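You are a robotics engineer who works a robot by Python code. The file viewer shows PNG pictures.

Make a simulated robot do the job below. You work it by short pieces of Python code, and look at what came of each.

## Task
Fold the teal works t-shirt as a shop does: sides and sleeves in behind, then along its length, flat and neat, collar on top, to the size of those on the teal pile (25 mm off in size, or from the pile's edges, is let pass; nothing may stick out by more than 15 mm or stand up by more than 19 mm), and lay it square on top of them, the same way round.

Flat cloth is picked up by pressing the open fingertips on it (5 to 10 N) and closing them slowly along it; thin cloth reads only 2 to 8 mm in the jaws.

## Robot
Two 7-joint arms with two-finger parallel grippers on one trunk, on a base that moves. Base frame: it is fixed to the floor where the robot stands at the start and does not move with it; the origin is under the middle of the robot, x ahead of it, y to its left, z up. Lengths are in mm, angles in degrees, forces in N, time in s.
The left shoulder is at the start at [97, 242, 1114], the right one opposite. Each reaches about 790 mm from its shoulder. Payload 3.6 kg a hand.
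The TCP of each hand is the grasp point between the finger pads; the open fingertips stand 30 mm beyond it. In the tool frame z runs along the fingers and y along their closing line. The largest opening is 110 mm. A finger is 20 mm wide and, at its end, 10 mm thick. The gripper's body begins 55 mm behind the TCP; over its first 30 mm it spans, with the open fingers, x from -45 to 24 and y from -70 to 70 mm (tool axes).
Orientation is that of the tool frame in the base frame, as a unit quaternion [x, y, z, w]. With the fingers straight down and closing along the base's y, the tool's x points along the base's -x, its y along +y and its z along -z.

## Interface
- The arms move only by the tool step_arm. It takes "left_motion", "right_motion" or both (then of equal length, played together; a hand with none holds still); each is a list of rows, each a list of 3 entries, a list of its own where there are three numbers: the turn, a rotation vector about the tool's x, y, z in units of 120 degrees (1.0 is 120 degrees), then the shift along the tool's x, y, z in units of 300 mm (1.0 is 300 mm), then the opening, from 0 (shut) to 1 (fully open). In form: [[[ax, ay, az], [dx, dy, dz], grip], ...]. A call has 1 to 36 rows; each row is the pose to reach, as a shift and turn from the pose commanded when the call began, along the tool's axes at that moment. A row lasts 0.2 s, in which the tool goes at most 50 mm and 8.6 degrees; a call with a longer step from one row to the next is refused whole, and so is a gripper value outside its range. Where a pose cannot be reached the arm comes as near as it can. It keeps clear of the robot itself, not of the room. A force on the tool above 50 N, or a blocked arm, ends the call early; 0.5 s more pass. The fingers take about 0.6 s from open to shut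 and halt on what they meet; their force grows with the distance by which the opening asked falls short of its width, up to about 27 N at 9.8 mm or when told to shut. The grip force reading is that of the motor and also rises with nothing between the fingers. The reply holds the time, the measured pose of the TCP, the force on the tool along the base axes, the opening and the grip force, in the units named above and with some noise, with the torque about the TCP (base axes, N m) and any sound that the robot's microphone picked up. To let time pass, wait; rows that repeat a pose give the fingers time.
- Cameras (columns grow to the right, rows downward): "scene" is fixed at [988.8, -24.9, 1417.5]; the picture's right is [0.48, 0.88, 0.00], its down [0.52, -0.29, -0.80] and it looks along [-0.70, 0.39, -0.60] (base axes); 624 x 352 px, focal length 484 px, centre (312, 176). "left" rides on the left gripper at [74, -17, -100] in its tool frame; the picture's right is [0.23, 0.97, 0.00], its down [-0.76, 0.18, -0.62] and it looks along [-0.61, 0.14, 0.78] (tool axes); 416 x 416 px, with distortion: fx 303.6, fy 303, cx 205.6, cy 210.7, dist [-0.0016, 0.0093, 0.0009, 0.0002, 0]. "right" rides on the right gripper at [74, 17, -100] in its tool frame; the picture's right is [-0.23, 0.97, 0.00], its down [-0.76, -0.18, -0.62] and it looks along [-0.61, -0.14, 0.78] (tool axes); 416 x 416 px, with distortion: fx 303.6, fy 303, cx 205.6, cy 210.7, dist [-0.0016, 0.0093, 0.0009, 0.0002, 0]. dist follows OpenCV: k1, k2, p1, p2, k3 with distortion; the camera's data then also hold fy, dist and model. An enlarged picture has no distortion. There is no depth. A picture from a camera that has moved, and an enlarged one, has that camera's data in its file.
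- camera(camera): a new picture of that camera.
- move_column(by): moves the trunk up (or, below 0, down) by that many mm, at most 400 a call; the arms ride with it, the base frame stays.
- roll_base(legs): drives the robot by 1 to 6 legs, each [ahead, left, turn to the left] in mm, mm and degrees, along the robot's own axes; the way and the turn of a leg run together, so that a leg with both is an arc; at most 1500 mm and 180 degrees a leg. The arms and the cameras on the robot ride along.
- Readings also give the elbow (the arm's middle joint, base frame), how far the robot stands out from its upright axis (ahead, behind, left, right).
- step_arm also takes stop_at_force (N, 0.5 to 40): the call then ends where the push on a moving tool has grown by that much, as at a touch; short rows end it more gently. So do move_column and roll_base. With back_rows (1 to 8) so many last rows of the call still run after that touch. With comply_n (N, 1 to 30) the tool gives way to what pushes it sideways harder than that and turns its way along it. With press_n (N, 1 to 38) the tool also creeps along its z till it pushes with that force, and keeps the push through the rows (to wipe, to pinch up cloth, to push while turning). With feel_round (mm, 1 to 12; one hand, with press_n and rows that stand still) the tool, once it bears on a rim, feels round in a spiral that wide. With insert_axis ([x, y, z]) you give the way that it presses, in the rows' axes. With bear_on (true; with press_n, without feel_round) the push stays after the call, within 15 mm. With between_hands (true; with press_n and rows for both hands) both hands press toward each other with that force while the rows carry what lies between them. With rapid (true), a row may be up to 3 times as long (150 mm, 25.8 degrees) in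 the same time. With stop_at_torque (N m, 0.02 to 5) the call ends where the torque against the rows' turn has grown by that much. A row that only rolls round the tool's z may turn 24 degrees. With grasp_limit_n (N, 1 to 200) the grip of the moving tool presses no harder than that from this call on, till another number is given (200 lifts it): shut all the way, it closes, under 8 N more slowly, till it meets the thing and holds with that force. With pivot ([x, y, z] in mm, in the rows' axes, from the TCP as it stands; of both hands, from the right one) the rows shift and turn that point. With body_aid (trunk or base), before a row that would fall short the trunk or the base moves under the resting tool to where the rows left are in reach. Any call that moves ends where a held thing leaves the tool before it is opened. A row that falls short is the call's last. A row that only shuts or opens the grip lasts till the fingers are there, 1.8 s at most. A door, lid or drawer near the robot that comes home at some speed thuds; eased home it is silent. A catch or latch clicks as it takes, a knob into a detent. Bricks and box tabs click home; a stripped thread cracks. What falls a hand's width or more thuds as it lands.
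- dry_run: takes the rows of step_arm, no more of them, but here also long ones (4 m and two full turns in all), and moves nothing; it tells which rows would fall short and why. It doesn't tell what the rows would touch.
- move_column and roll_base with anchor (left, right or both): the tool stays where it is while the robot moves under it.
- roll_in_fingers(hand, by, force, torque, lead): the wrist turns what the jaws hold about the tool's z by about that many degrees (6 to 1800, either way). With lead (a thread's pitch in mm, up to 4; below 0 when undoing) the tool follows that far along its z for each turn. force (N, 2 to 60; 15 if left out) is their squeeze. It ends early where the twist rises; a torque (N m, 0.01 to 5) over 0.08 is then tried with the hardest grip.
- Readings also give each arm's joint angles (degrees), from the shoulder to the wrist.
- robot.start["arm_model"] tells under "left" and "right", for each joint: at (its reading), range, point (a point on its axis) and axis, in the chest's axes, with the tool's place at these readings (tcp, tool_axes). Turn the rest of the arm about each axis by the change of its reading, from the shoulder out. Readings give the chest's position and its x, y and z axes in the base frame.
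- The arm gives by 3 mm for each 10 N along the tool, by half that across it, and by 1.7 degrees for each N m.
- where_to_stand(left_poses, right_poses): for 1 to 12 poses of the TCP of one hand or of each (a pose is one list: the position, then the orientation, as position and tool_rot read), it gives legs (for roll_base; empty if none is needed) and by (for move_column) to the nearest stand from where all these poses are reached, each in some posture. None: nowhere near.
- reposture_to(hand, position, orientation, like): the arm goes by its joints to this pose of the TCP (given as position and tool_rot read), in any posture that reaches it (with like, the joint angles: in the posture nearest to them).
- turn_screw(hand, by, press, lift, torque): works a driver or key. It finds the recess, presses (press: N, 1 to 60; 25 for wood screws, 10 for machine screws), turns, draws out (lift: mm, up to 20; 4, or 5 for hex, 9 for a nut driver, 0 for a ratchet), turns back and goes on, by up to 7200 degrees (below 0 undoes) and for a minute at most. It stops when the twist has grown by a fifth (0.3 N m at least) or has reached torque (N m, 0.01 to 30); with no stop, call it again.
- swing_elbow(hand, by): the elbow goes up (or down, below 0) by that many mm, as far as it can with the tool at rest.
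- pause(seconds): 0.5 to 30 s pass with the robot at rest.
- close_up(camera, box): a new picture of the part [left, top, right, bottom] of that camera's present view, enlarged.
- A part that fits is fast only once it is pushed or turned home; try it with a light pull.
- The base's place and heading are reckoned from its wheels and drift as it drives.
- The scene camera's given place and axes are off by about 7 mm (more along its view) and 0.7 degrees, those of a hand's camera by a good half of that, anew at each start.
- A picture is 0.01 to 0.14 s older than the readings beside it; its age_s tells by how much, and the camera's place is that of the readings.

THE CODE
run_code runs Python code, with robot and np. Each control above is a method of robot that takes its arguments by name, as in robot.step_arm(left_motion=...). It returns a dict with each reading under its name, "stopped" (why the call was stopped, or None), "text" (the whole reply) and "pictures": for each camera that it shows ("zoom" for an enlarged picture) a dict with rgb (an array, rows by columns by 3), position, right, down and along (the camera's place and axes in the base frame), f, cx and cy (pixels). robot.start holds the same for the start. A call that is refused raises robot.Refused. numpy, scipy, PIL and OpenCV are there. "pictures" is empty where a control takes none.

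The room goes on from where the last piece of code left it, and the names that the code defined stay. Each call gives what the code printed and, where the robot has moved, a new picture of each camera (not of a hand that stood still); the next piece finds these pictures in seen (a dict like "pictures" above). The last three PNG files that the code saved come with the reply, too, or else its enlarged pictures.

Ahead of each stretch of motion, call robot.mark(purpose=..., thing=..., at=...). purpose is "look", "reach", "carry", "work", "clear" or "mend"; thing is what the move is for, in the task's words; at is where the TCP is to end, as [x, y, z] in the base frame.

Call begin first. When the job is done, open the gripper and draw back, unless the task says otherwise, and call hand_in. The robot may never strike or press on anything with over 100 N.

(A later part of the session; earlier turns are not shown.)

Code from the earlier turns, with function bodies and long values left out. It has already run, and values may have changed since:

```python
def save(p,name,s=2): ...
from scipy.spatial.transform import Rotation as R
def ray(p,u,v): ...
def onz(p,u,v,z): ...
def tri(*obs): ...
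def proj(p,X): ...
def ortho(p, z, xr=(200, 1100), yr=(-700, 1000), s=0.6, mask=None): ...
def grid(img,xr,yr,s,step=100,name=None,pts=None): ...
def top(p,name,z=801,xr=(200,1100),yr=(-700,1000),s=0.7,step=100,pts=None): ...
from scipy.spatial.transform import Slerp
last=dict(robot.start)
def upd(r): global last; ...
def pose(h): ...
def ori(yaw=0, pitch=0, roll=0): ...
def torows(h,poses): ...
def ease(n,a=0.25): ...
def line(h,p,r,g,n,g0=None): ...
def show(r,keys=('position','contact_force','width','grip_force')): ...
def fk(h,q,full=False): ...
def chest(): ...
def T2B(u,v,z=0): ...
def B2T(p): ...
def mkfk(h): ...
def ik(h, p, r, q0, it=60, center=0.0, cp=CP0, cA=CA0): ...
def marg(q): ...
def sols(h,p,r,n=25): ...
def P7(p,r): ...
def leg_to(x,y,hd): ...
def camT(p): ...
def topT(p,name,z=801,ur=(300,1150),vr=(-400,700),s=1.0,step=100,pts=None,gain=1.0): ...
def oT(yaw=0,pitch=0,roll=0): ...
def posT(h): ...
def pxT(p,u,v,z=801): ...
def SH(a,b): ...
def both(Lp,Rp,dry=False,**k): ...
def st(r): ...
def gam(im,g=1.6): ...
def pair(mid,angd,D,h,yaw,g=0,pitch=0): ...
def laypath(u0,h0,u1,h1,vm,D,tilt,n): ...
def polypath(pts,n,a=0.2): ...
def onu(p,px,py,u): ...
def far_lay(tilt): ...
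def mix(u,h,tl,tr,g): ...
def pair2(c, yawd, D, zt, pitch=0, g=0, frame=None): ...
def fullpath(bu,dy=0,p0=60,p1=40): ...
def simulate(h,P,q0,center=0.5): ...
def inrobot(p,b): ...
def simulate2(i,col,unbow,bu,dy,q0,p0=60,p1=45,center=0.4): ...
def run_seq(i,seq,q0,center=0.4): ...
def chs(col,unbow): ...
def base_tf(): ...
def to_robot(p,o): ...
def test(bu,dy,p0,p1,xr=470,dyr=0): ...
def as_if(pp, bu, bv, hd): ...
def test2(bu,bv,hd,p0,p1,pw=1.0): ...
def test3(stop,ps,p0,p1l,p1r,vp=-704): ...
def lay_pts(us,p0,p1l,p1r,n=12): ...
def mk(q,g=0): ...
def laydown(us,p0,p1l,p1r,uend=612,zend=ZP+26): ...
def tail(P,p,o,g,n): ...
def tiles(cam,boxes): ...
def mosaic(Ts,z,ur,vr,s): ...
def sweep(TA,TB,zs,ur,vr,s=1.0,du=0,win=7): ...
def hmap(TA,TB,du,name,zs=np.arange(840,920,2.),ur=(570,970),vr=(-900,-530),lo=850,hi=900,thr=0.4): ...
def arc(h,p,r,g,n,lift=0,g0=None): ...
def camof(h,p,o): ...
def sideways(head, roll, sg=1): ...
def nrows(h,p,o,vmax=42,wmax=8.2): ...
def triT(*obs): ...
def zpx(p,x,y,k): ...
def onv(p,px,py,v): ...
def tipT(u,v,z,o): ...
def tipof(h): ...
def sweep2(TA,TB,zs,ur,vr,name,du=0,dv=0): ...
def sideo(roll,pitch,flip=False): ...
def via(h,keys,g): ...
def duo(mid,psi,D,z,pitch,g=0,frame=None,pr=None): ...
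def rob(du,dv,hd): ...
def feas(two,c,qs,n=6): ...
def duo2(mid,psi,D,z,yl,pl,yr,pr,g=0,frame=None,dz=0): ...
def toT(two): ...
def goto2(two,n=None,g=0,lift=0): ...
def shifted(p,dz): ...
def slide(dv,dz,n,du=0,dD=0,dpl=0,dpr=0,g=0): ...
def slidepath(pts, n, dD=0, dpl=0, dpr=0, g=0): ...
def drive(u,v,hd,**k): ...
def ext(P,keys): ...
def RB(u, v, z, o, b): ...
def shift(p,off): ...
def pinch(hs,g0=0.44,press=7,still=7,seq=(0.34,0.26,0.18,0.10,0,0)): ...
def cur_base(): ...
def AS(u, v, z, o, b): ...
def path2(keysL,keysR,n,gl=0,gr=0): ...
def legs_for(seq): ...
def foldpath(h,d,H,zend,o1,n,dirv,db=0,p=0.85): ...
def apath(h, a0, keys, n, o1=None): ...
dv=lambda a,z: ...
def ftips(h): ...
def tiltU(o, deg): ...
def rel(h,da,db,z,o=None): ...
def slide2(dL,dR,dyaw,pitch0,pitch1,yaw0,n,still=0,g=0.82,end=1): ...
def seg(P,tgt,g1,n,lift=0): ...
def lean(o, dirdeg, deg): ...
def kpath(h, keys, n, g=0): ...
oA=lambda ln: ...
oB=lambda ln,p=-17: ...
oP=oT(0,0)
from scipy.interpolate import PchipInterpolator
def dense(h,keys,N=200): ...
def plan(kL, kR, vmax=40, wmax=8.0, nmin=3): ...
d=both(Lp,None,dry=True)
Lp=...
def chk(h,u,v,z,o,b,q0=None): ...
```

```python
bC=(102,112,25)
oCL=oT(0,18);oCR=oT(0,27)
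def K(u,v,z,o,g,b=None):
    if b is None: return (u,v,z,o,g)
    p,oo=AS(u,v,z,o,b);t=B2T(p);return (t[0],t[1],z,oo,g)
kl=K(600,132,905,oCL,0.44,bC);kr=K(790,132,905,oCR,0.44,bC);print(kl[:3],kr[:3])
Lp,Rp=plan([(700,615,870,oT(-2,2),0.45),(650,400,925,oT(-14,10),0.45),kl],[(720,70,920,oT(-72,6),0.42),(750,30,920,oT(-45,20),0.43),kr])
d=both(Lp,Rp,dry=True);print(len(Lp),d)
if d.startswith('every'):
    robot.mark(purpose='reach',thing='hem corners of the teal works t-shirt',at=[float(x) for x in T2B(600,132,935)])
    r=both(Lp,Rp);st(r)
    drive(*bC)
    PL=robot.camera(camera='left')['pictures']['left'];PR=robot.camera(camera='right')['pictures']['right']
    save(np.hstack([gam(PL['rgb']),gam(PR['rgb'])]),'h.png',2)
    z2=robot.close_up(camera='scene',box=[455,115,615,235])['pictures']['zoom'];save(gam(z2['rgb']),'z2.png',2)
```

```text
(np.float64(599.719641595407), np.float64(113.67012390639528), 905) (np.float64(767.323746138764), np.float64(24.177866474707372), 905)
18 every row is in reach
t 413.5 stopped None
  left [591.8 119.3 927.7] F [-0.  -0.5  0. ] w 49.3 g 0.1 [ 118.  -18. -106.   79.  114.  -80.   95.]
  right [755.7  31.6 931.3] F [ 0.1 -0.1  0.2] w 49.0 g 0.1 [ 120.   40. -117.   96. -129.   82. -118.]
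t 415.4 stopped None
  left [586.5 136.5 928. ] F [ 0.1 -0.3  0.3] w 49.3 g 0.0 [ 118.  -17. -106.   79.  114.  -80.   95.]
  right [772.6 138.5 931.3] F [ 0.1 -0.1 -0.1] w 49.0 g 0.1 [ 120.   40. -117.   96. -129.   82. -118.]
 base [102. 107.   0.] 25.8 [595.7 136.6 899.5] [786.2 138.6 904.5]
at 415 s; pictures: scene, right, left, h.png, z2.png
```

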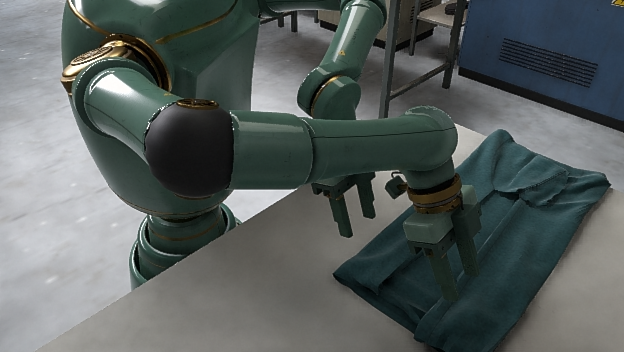

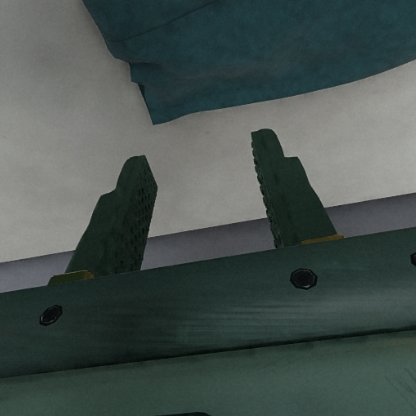

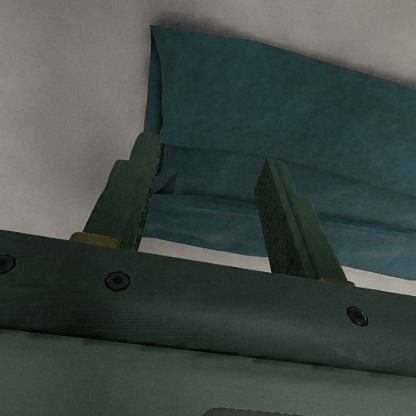

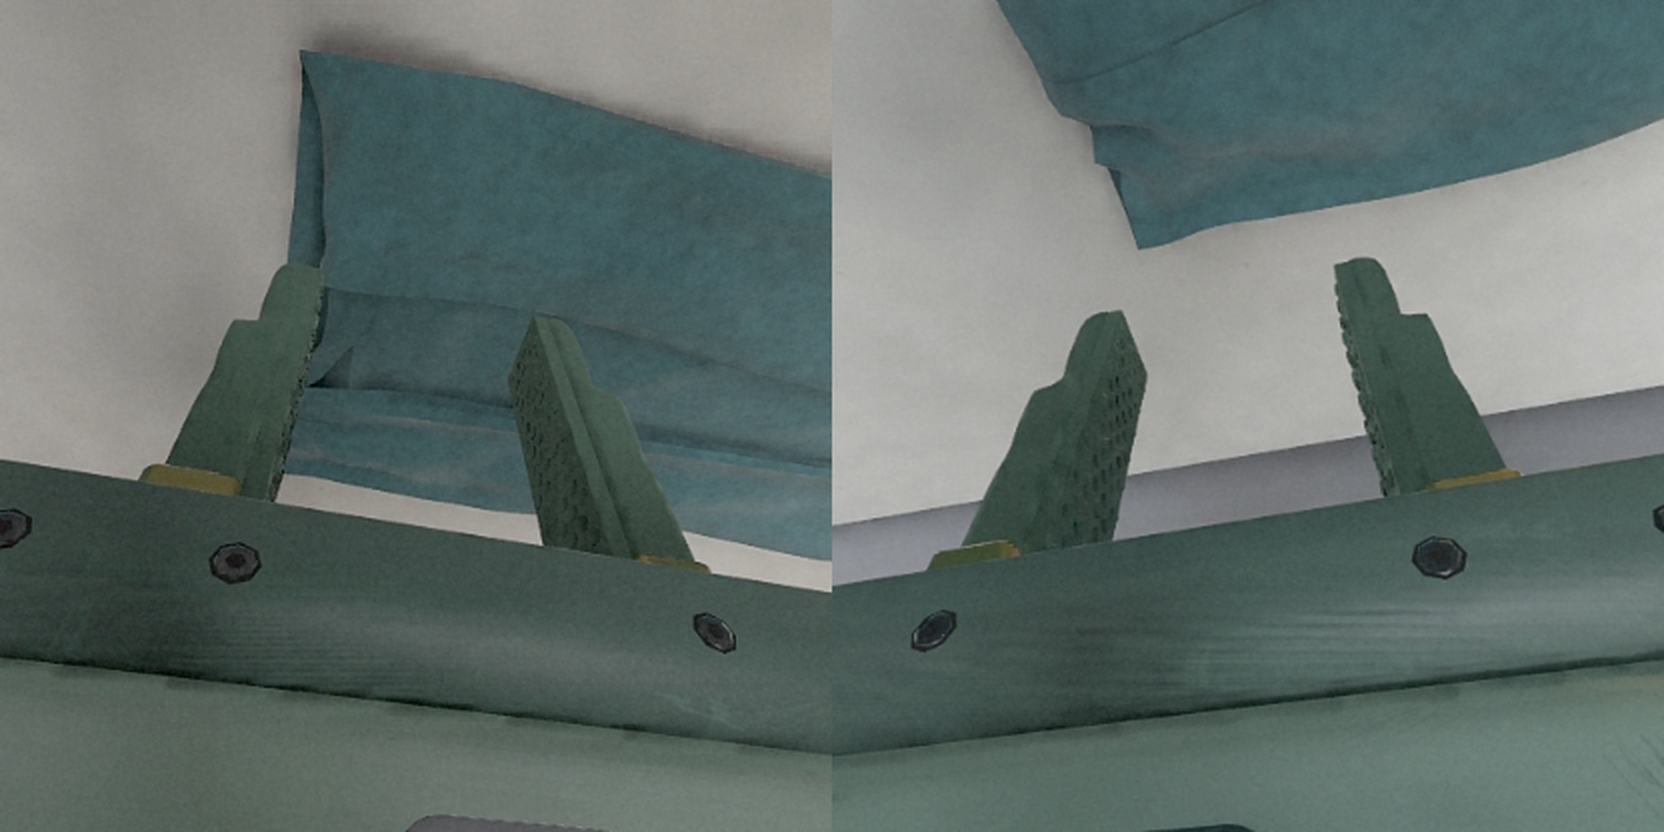

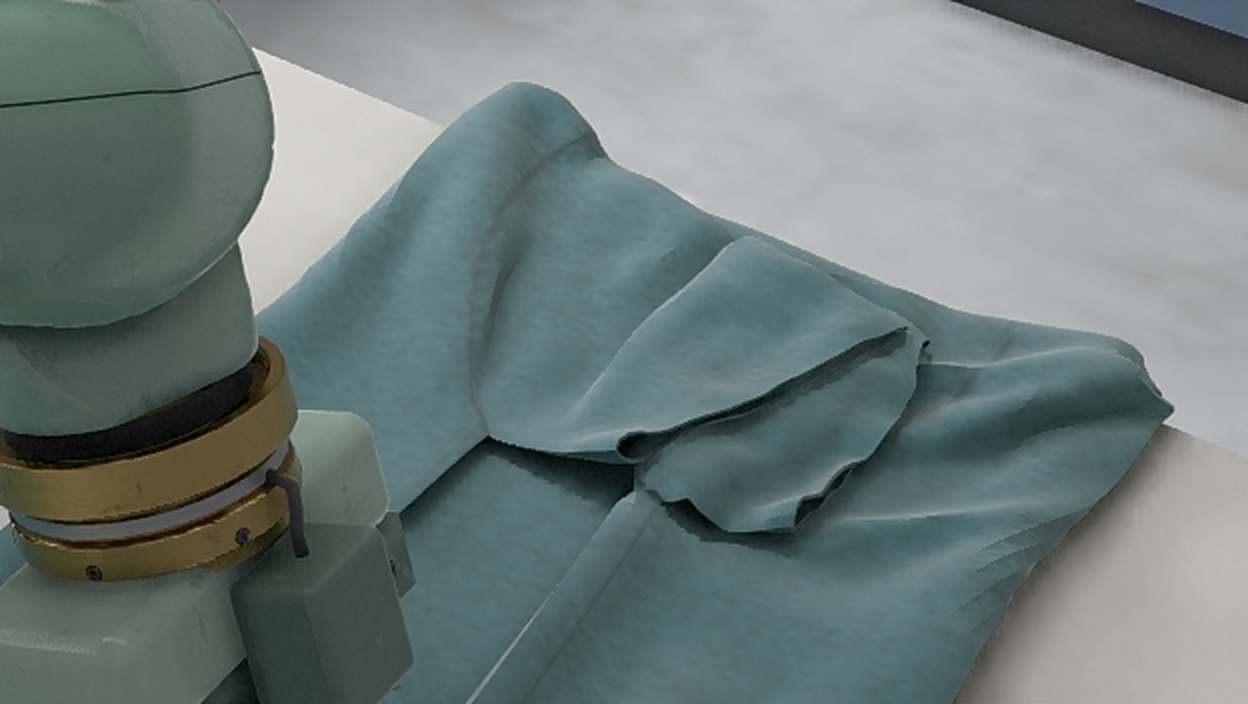

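```python
print('near corner',pxT(PL,302/2,51/2,808),'near fold',pxT(PL,520/2,84/2,810),pxT(PL,830/2,178/2,810),'hem',pxT(PL,289/2,260/2,804),'flap edge',pxT(PL,325/2,245/2,815),pxT(PL,324/2,130/2,815),'flap seam',pxT(PL,335/2,288/2,815),pxT(PL,700/2,360/2,815))
print('far corner',pxT(PR,(1140-832)/2,248/2,804),'far fold',pxT(PR,(1400-832)/2,190/2,808),pxT(PR,415,60,808),'hem',pxT(PR,(1097-832)/2,162/2,812),pxT(PR,(1060-832)/2,112/2,818),pxT(PR,(1000-832)/2,2,812))
print('far edge of table',pxT(PR,0,262,801),pxT(PR,415,193,801))
PS=seen['scene'];print('scene near corner',pxT(PS,333,274,808))
```

```text
near corner [581.9  92.  808. ] near fold [573.1 158.1 810. ] [575.3 268.1 810. ] hem [669.7  92.7 804. ] flap edge [647.6 107.3 815. ] [600.8 101.8 815. ] flap seam [669.1 113.9 815. ] [664.2 279.7 815. ]
far corner [858.9  88.6 804. ] far fold [854.5 199.3 808. ] [848.8 294.9 808. ] hem [804.8  92.3 812. ] [779.4  91.3 818. ] [749.9  88.7 812. ]
far edge of table [1117.6 -295.8  801. ] [1126.7  408.2  801. ]
scene near corner [579.9 114.2 808. ]
at 415 s; pictures: none, as the robot has not moved
```

```python
oCL=oT(0,16)
Lp,Rp=plan([(608,130,819,oCL,0.42,0.44)],[(819,126,817,oCR,0.42,0.44)])
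d=both(Lp,Rp,dry=True);print(len(Lp),d)
if d.startswith('every'):
    r=both(Lp,Rp);st(r)
    pinch(['left','right'],g0=0.42,press=8,still=8,seq=(0.34,0.26,0.18,0.10,0,0));print(tipof('left'),tipof('right'))
    z1=robot.close_up(camera='scene',box=[320,200,520,352])['pictures']['zoom'];save(gam(z1['rgb']),'z1.png',2)
```

```text
5 every row is in reach
t 417.5 stopped None
  left [599.7 130.4 847.6] F [ 0.4 -0.4  0. ] w 46.4 g 0.0 [ 106.  -22. -110.   70.  106.  -76.   91.]
  right [805.5 127.1 843.7] F [ 0.2 -0.2  0. ] w 45.7 g 0.0 [ 108.   38. -118.   86. -132.   71. -116.]
t 421.7 stopped None
  left [603.5 131.3 836.4] F [0.7 1.4 7.8] w 8.6 g 26.8 [ 104.  -22. -111.   67.  105.  -76.   89.]
  right [812.6 127.9 833.3] F [-0.6  1.4  8.1] w 7.2 g 14.4 [ 106.   38. -117.   83. -132.   69. -116.]
[611.8 131.3 807.6] [826.3 128.  806.6]
at 422 s; pictures: scene, right, left, z1.png
```

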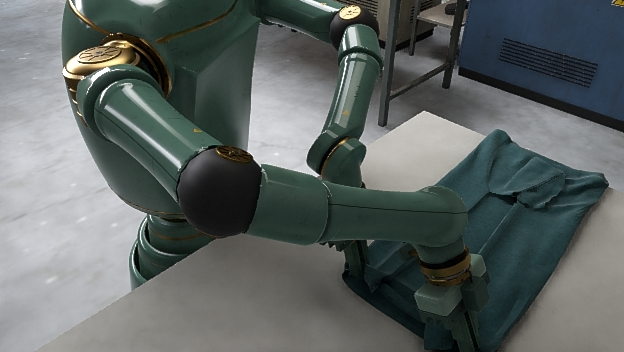

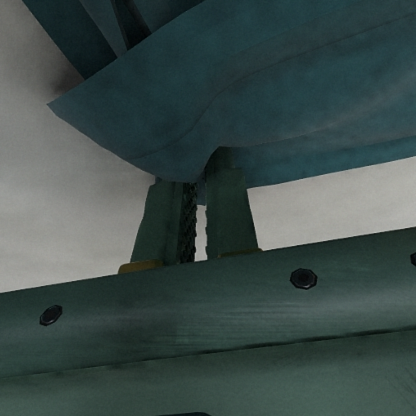

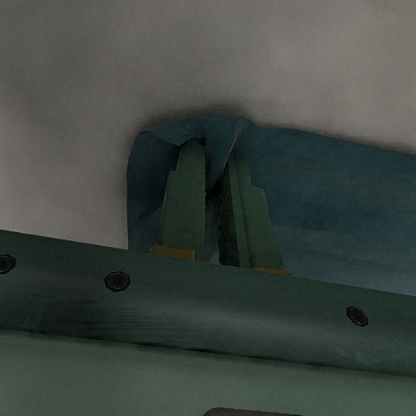

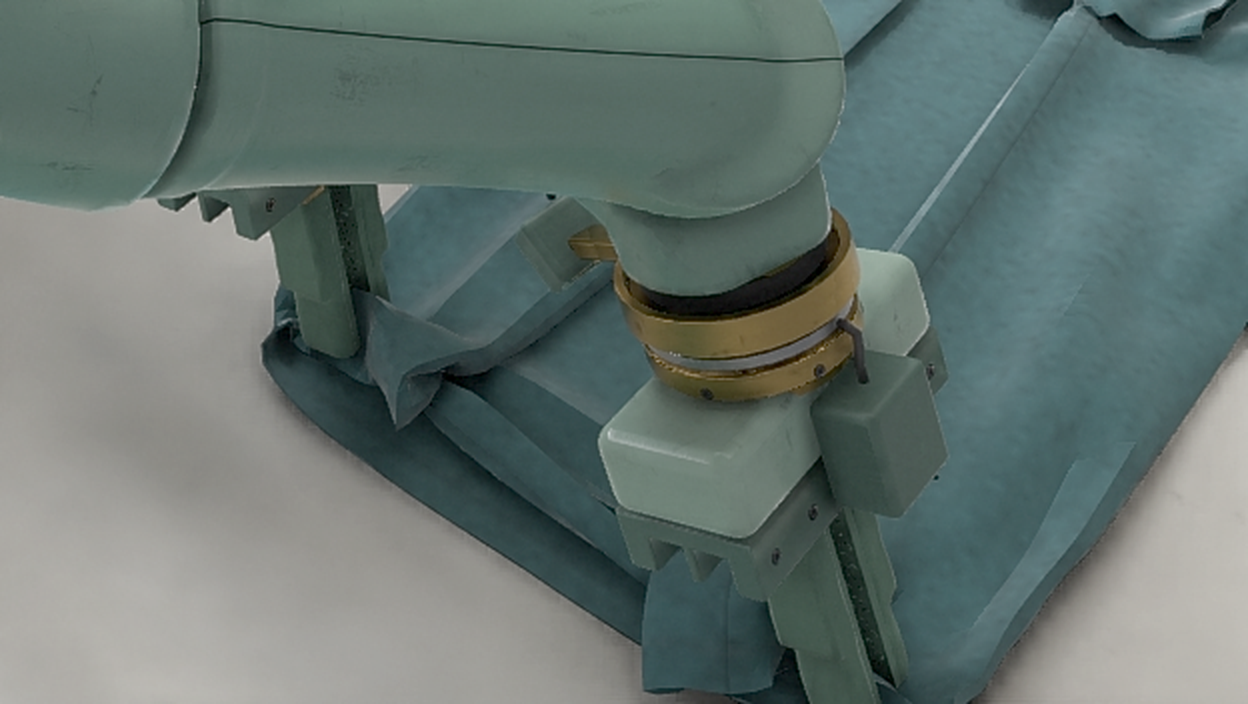

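```python
Lp,Rp=plan([(611,165,895,oT(0,17),0),(610,226,985,oT(0,18),0)],[(825,162,895,oCR,0),(824,223,985,oCR,0)])
d=both(Lp,Rp,dry=True);print(len(Lp),d)
if d.startswith('every'):
    robot.mark(purpose='work',thing='hem half of the teal works t-shirt',at=[float(x) for x in T2B(600,690,860)])
    r=both(Lp,Rp);st(r)
    zs=robot.close_up(camera='scene',box=[260,80,624,352])['pictures']['zoom'];save(gam(zs['rgb']),'zs.png',2)
    topT(zs,'top.png',812,(300,900),(0,800),1.3,50,gain=1.6)
```

```text
8 every row is in reach
t 423.8 stopped None
  left [ 602.4  225.9 1009.7] F [ 0.1 -0.6 -0.7] w 8.6 g 26.3 [122.  -3. -98.  83. 121. -88.  87.]
  right [ 811.   222.9 1006.8] F [-0.1 -0.2 -0.3] w 7.2 g 15.2 [ 122.   23. -113.   70. -119.   87. -133.]
at 424 s; pictures: scene, right, left, zs.png, top.png
```

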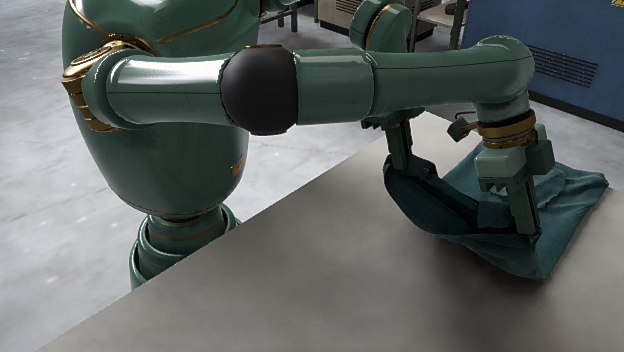

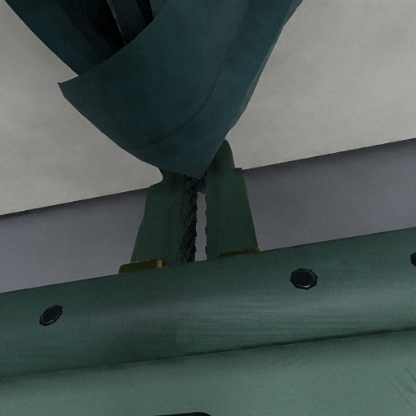

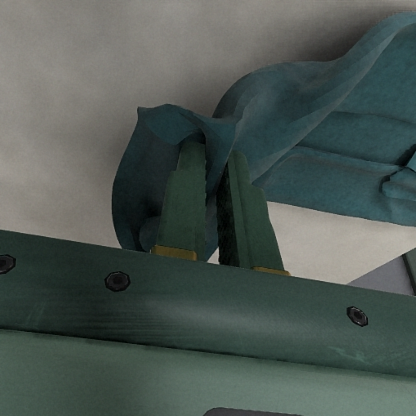

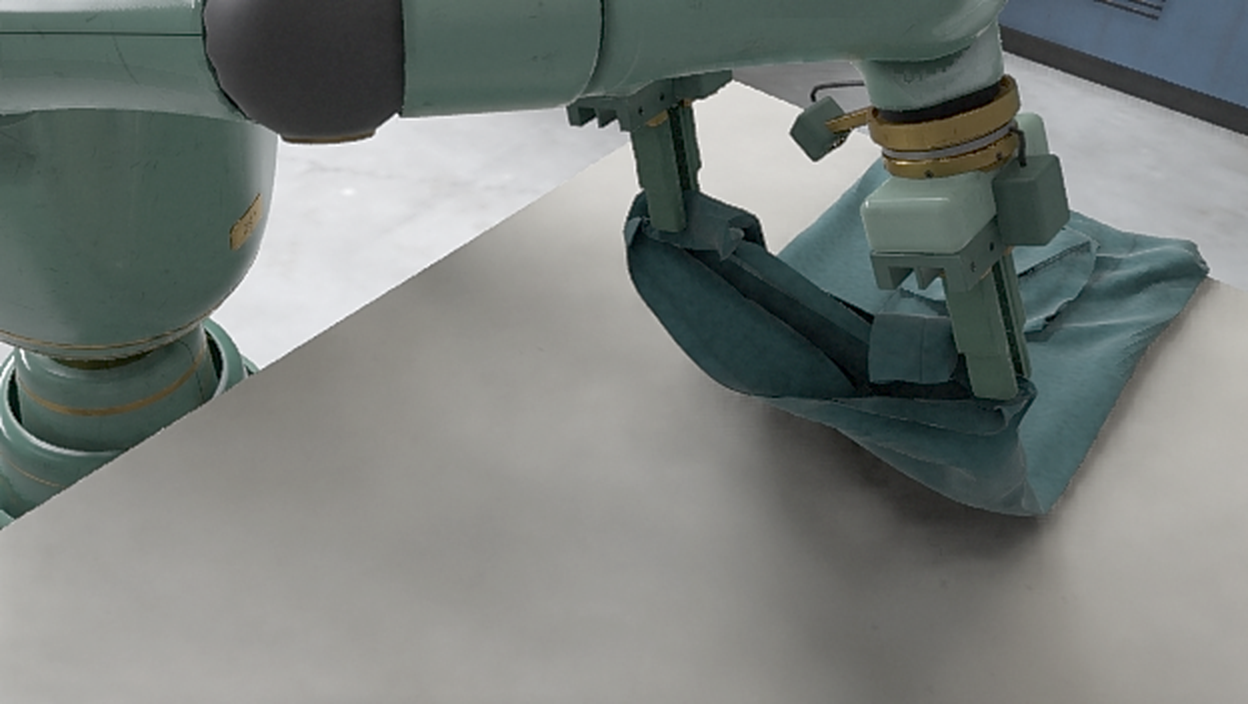

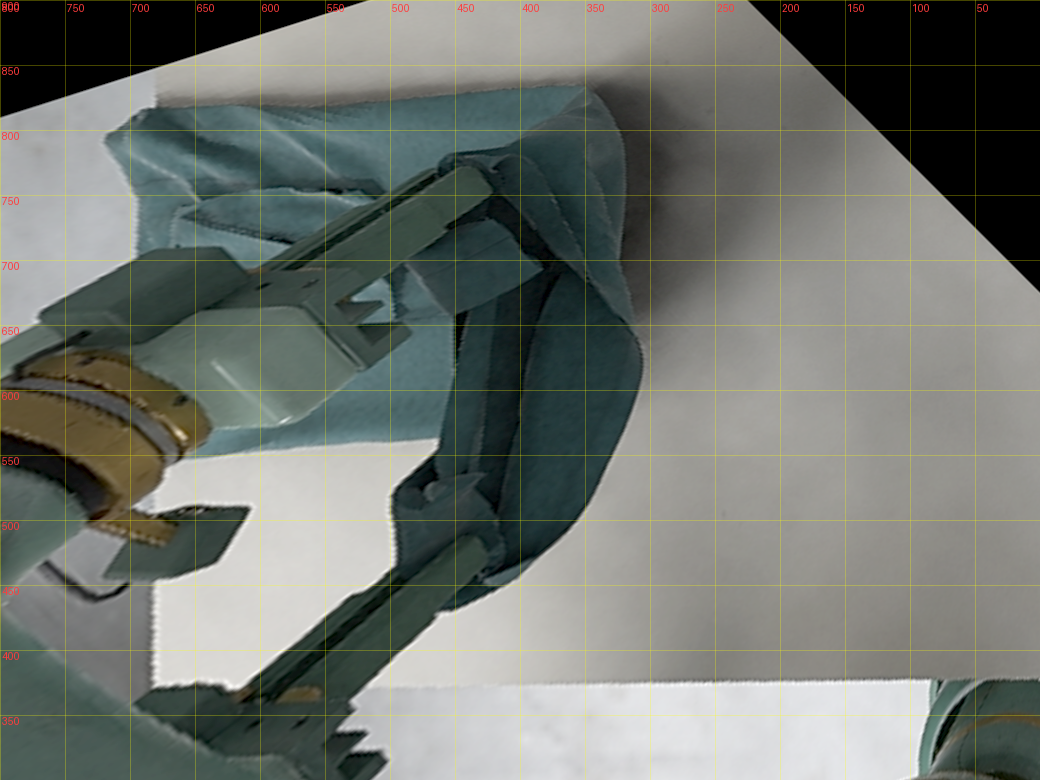

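```python
z1=robot.close_up(camera='scene',box=[375,135,565,290])['pictures']['zoom'];save(gam(z1['rgb']),'z1.png',2)
z3=robot.close_up(camera='scene',box=[465,190,565,260])['pictures']['zoom'];save(gam(z3['rgb']),'z3.png',2)
save(np.hstack([gam(seen['left']['rgb']),gam(seen['right']['rgb'])]),'h.png',2)
```

```text
at 424 s; pictures: z1.png, z3.png, h.png
```

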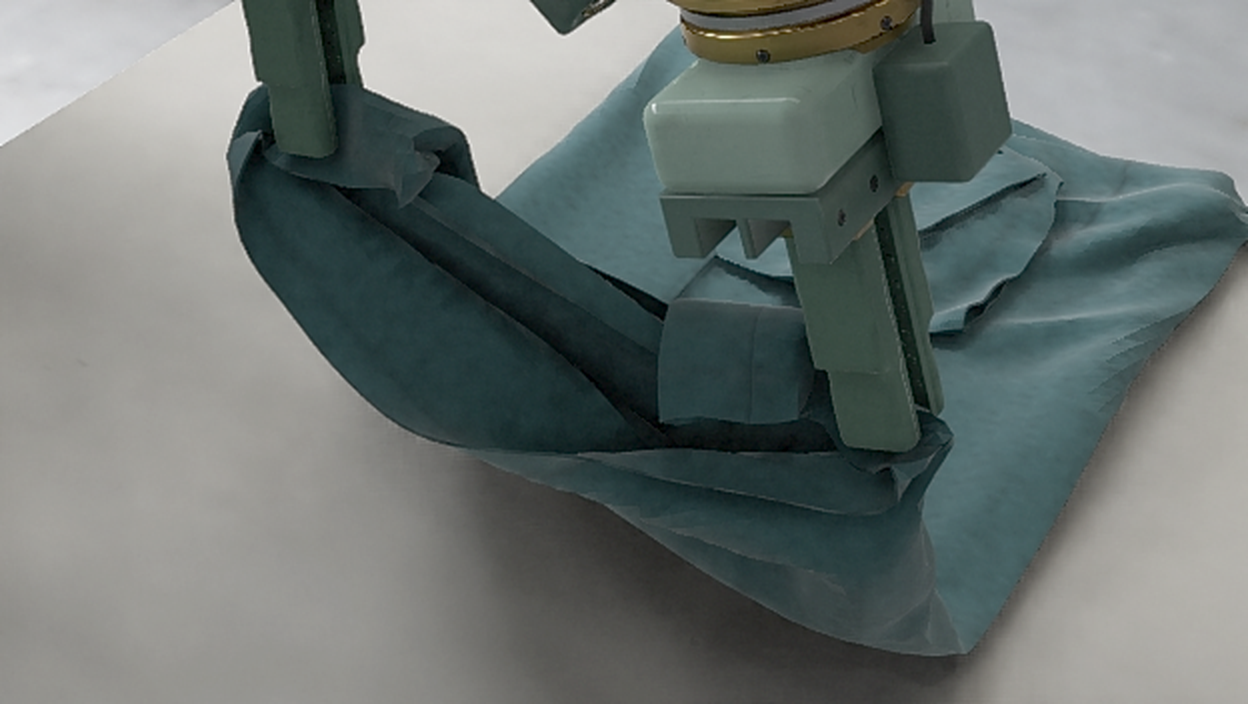

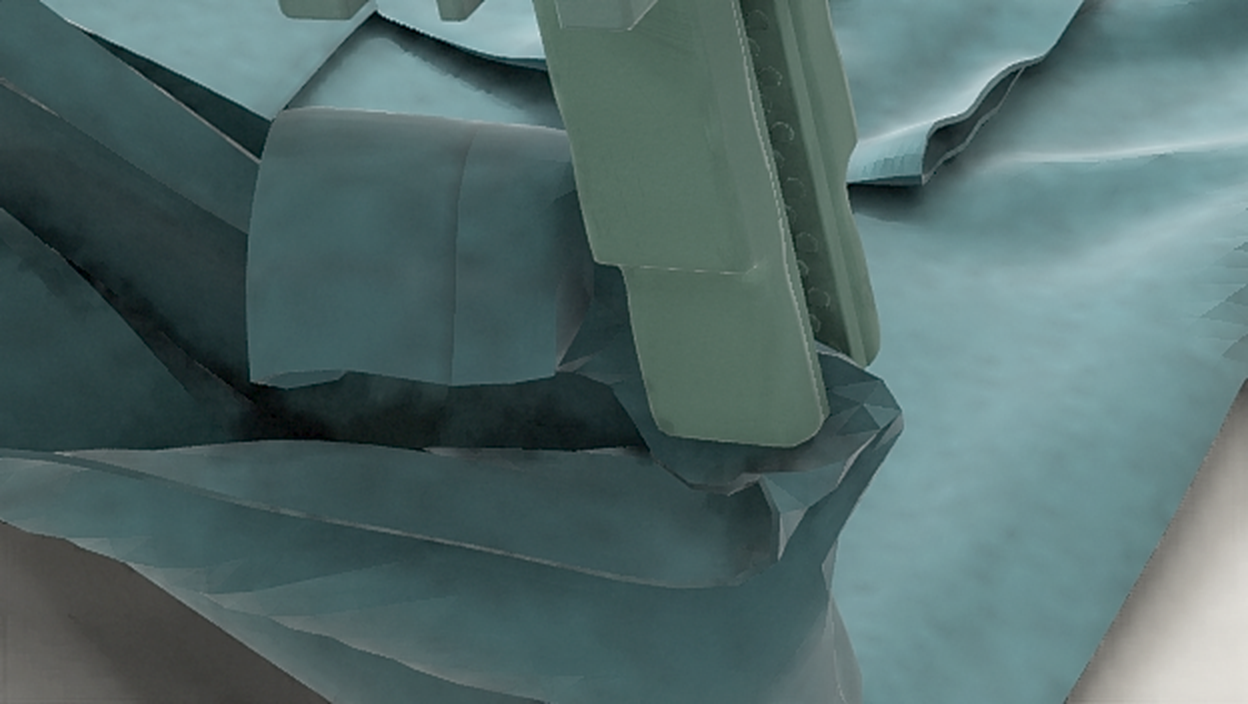

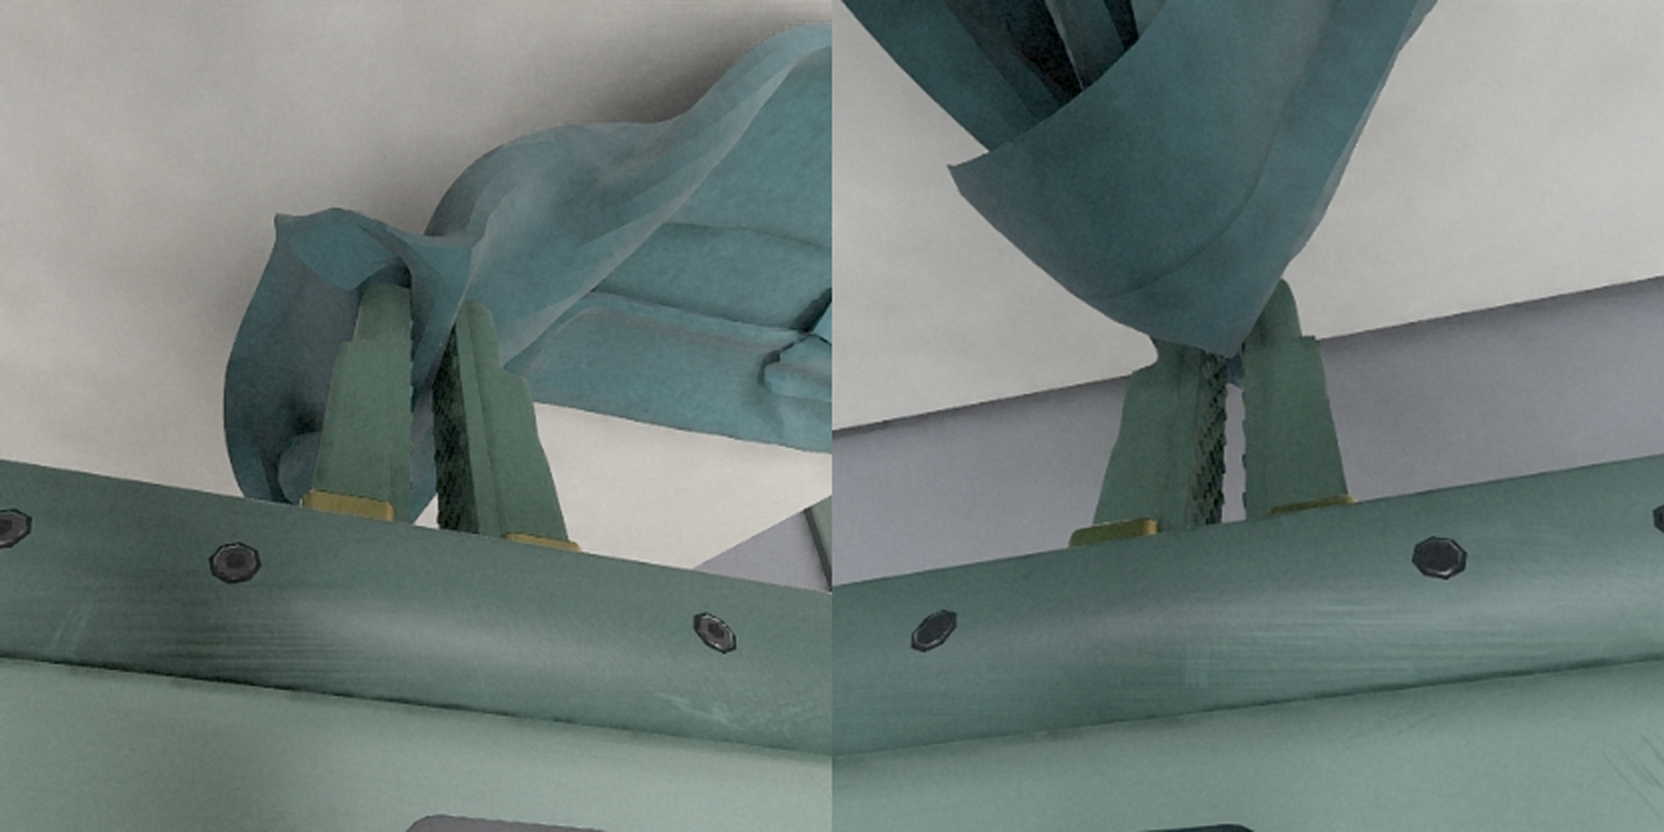

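```python
b=cur_base();drive(b[0],b[1]+318,b[2])
tL,tR=tipof('left'),tipof('right')
Lp,Rp=plan([(605,590,935,oT(0,18),0),(603,618,880,oT(0,18),0)],[(822,588,935,oT(0,28),0),(821,616,880,oT(0,29),0)])
d=both(Lp,Rp,dry=True);print(len(Lp),d)
if d.startswith('every'):
    r=both(Lp,Rp);st(r)
zs=robot.close_up(camera='scene',box=[400,60,624,300])['pictures']['zoom'];save(gam(zs['rgb']),'zs.png',2)
topT(zs,'top.png',815,(450,900),(300,800),2,50,gain=1.6)
PL=robot.camera(camera='left')['pictures']['left'];PR=robot.camera(camera='right')['pictures']['right']
save(np.hstack([gam(PL['rgb']),gam(PR['rgb'])]),'h.png',2)
```

```text
t 427.3 stopped None
  left [ 602.9  543.3 1009.8] F [ 0.2 -0.4 -0.2] w 8.6 g 26.6 [122.  -3. -98.  83. 121. -88.  87.]
  right [ 811.7  540.2 1006.5] F [-0.1  0.  -0.3] w 7.2 g 14.5 [ 122.   23. -113.   70. -119.   87. -132.]
 base [104. 426.   0.] 25.2 [612.1 543.2 981.2] [825.3 540.2 979.7]
6 every row is in reach
t 429.3 stopped None
  left [594.2 618.3 908. ] F [ 0.7 -0.8 -0.1] w 8.6 g 26.8 [ 111.    9. -105.   93.  104.  -79.   85.]
  right [806.3 615.8 905.7] F [-0.1 -0.2  0. ] w 7.2 g 15.2 [ 109.    8. -114.   55. -123.   79. -125.]
at 430 s; pictures: scene, right, left, zs.png, top.png, h.png
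```

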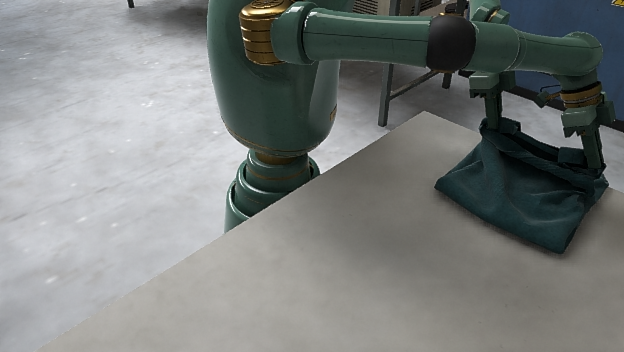

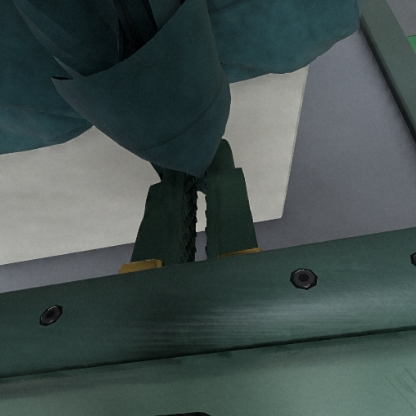

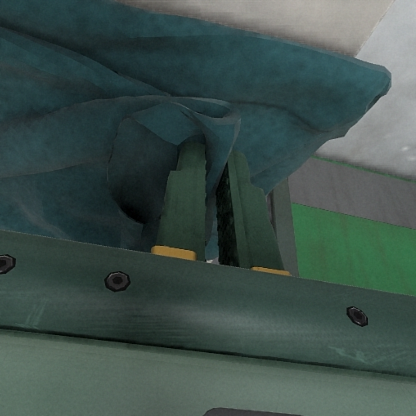

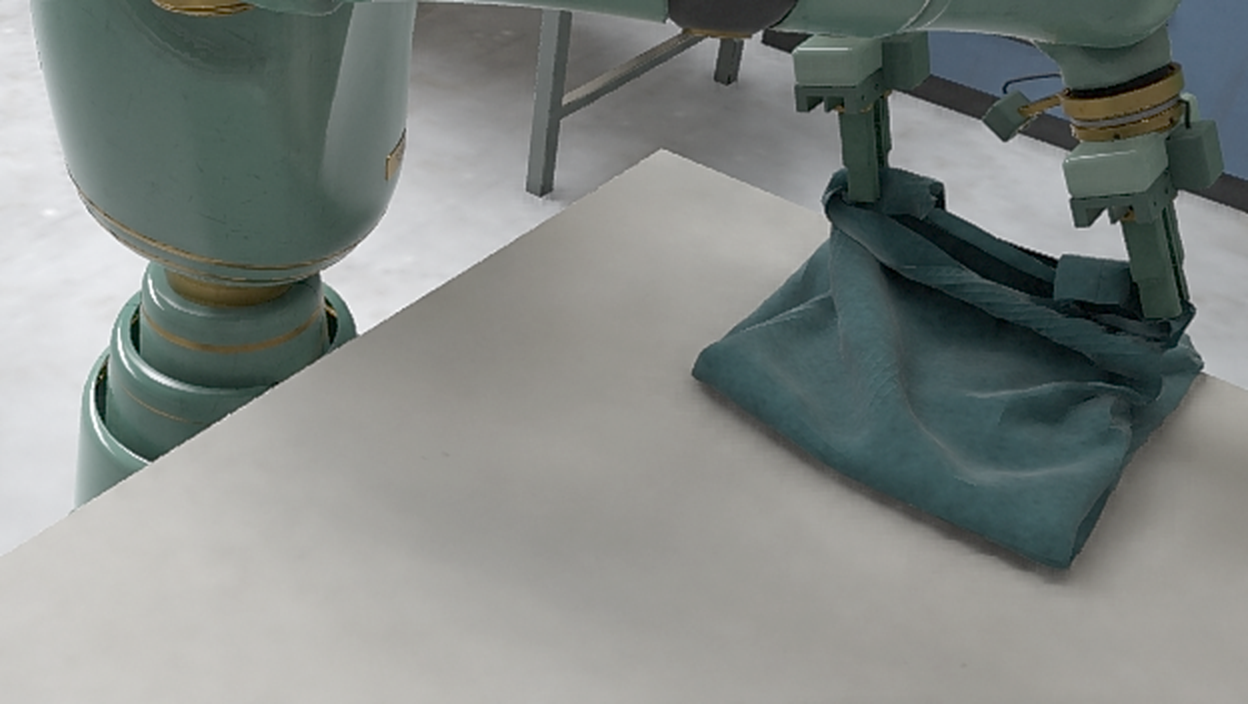

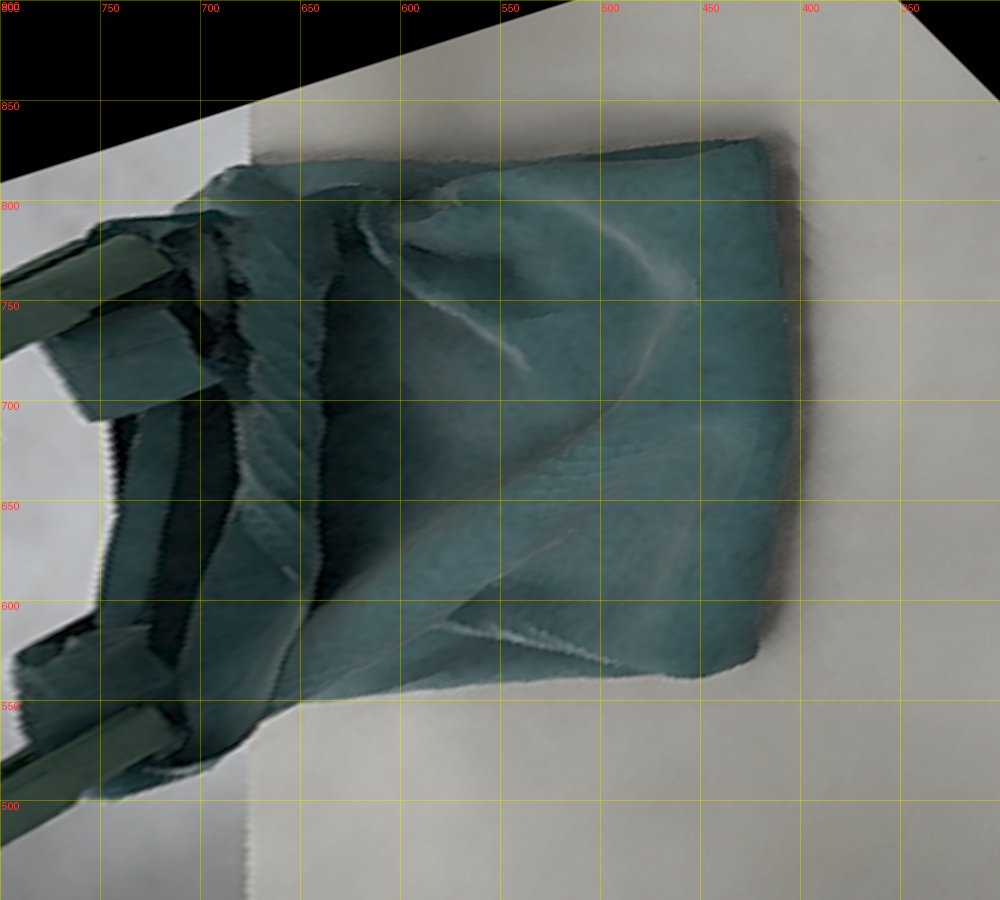

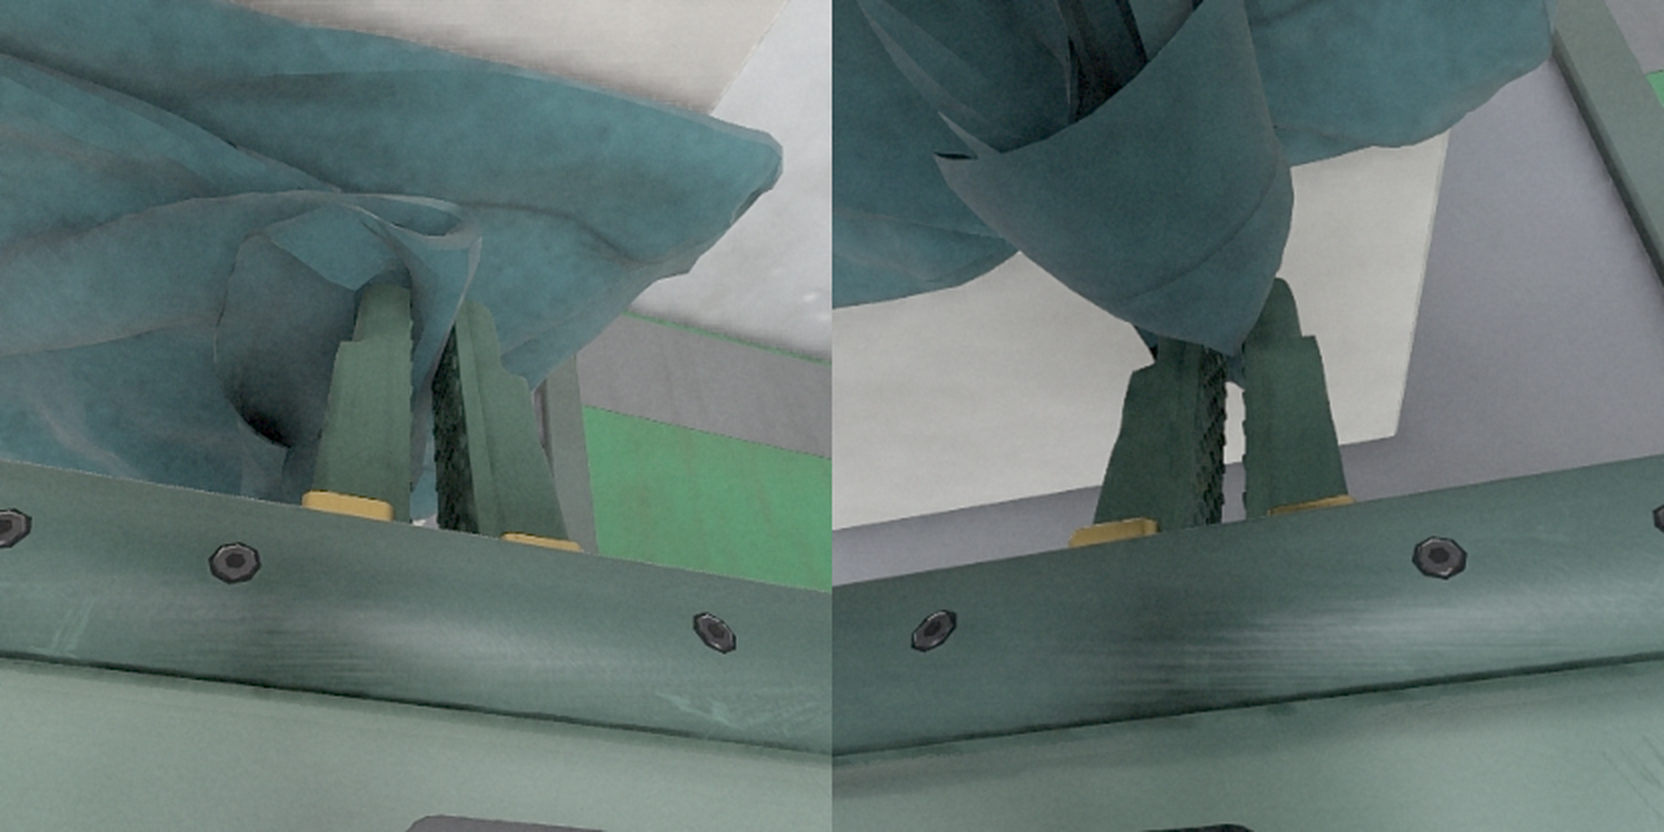

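```python
fl=sorted(ftips('left'),key=lambda q:q[1]);fr=sorted(ftips('right'),key=lambda q:q[1]);print(fl,fr)
print(fl[0]-np.array(pxT(zs,864/2,200/2,fl[0][2])),fr[0]-np.array(pxT(zs,1162/2,316/2,fr[0][2])))
print('table end L',pxT(PL,712/2,117/2,801),pxT(PL,790/2,2,801),'R',pxT(PR,(1448-832)/2,130/2,801),pxT(PR,(1395-832)/2,436/2,801))
print('near corner',pxT(PL,780/2,155/2,815),pxT(PL,780/2,155/2,800),'near fold',pxT(PL,500/2,60/2,808),pxT(PL,235/2,2,808))
print('far corner',pxT(PR,(1550-832)/2,60/2,815),pxT(PR,(1550-832)/2,60/2,795),'far fold',pxT(PR,(1300-832)/2,165/2,808),pxT(PR,0,306/2,808))
```

```text
[array([603.4, 608.9, 879.5]), array([603.3, 627.5, 879.4])] [array([820.8, 607.1, 879.5]), array([820.8, 624.3, 879.4])]
[19.6 -2.3  0. ] [27.9 -6.9  0. ]
table end L [570.9 694.5 801. ] [540.7 695.1 801. ] R [852.2 686.3 801. ] [1140.7  677.3  801. ]
near corner [569.6 711.6 815. ] [576.6 721.8 800. ] near fold [568.2 628.3 808. ] [572.4 558.2 808. ]
far corner [822.3 706.5 815. ] [840.4 716.8 795. ] far fold [845.  637.1 808. ] [860.  450.9 808. ]
at 430 s; pictures: none, as the robot has not moved
```

```python
b=cur_base();drive(b[0],b[1]+28,b[2])
oL=lambda l:lean(oT(0,18),90,l);oRr=lambda l:lean(oT(0,30),90,l)
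Lp,Rp=plan([(598,654,831,oL(0),0)],[(821,647,831,oRr(0),0)])
for dv_,z,l,g in [(2,831,0,0.12),(9,830,1,0.24),(24,829,5,0.24),(42,827,9,0.24),(58,826,13,0.24),(68,832,16,0.26),(66,865,14,0.33),(60,905,10,0.4)]:
    Lp.append((tipT(598,654+dv_,z,oL(l)),oL(l),g));Rp.append((tipT(821,647+dv_,z,oRr(l)),oRr(l),g))
d=both(Lp,Rp,dry=True);print(len(Lp),d)
if d.startswith('every'):
    r=both(Lp,Rp);st(r)
    zs=robot.close_up(camera='scene',box=[420,100,624,270])['pictures']['zoom'];save(gam(zs['rgb']),'zs.png',2)
    topT(zs,'top.png',818,(450,900),(300,800),2,50,gain=1.6)
    PL=robot.camera(camera='left')['pictures']['left'];PR=robot.camera(camera='right')['pictures']['right']
    save(np.hstack([gam(PL['rgb']),gam(PR['rgb'])]),'h.png',2)
```

```text
t 431.1 stopped None
  left [594.1 646.  908.4] F [ 0.6 -0.6 -0.3] w 8.6 g 26.4 [ 111.    9. -105.   93.  104.  -79.   85.]
  right [806.2 644.  906. ] F [-0.4 -0.2 -0.1] w 7.2 g 14.8 [ 109.    8. -114.   55. -123.   79. -125.]
 base [103. 456.   0.] 25.3 [603.4 645.9 879.9] [820.7 643.9 879.8]
12 every row is in reach
t 434.2 stopped None
  left [588.7 708.4 933.3] F [ 0.4 -0.7  0.2] w 44.3 g 0.0 [ 117.   13. -107.   96.  107.  -86.   83.]
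  right [805.9 701.7 930.9] F [0.2 0.  0.2] w 43.9 g 0.0 [ 108.    3. -109.   45. -120.   73. -123.]
at 434 s; pictures: scene, right, left, zs.png, top.png, h.png
```

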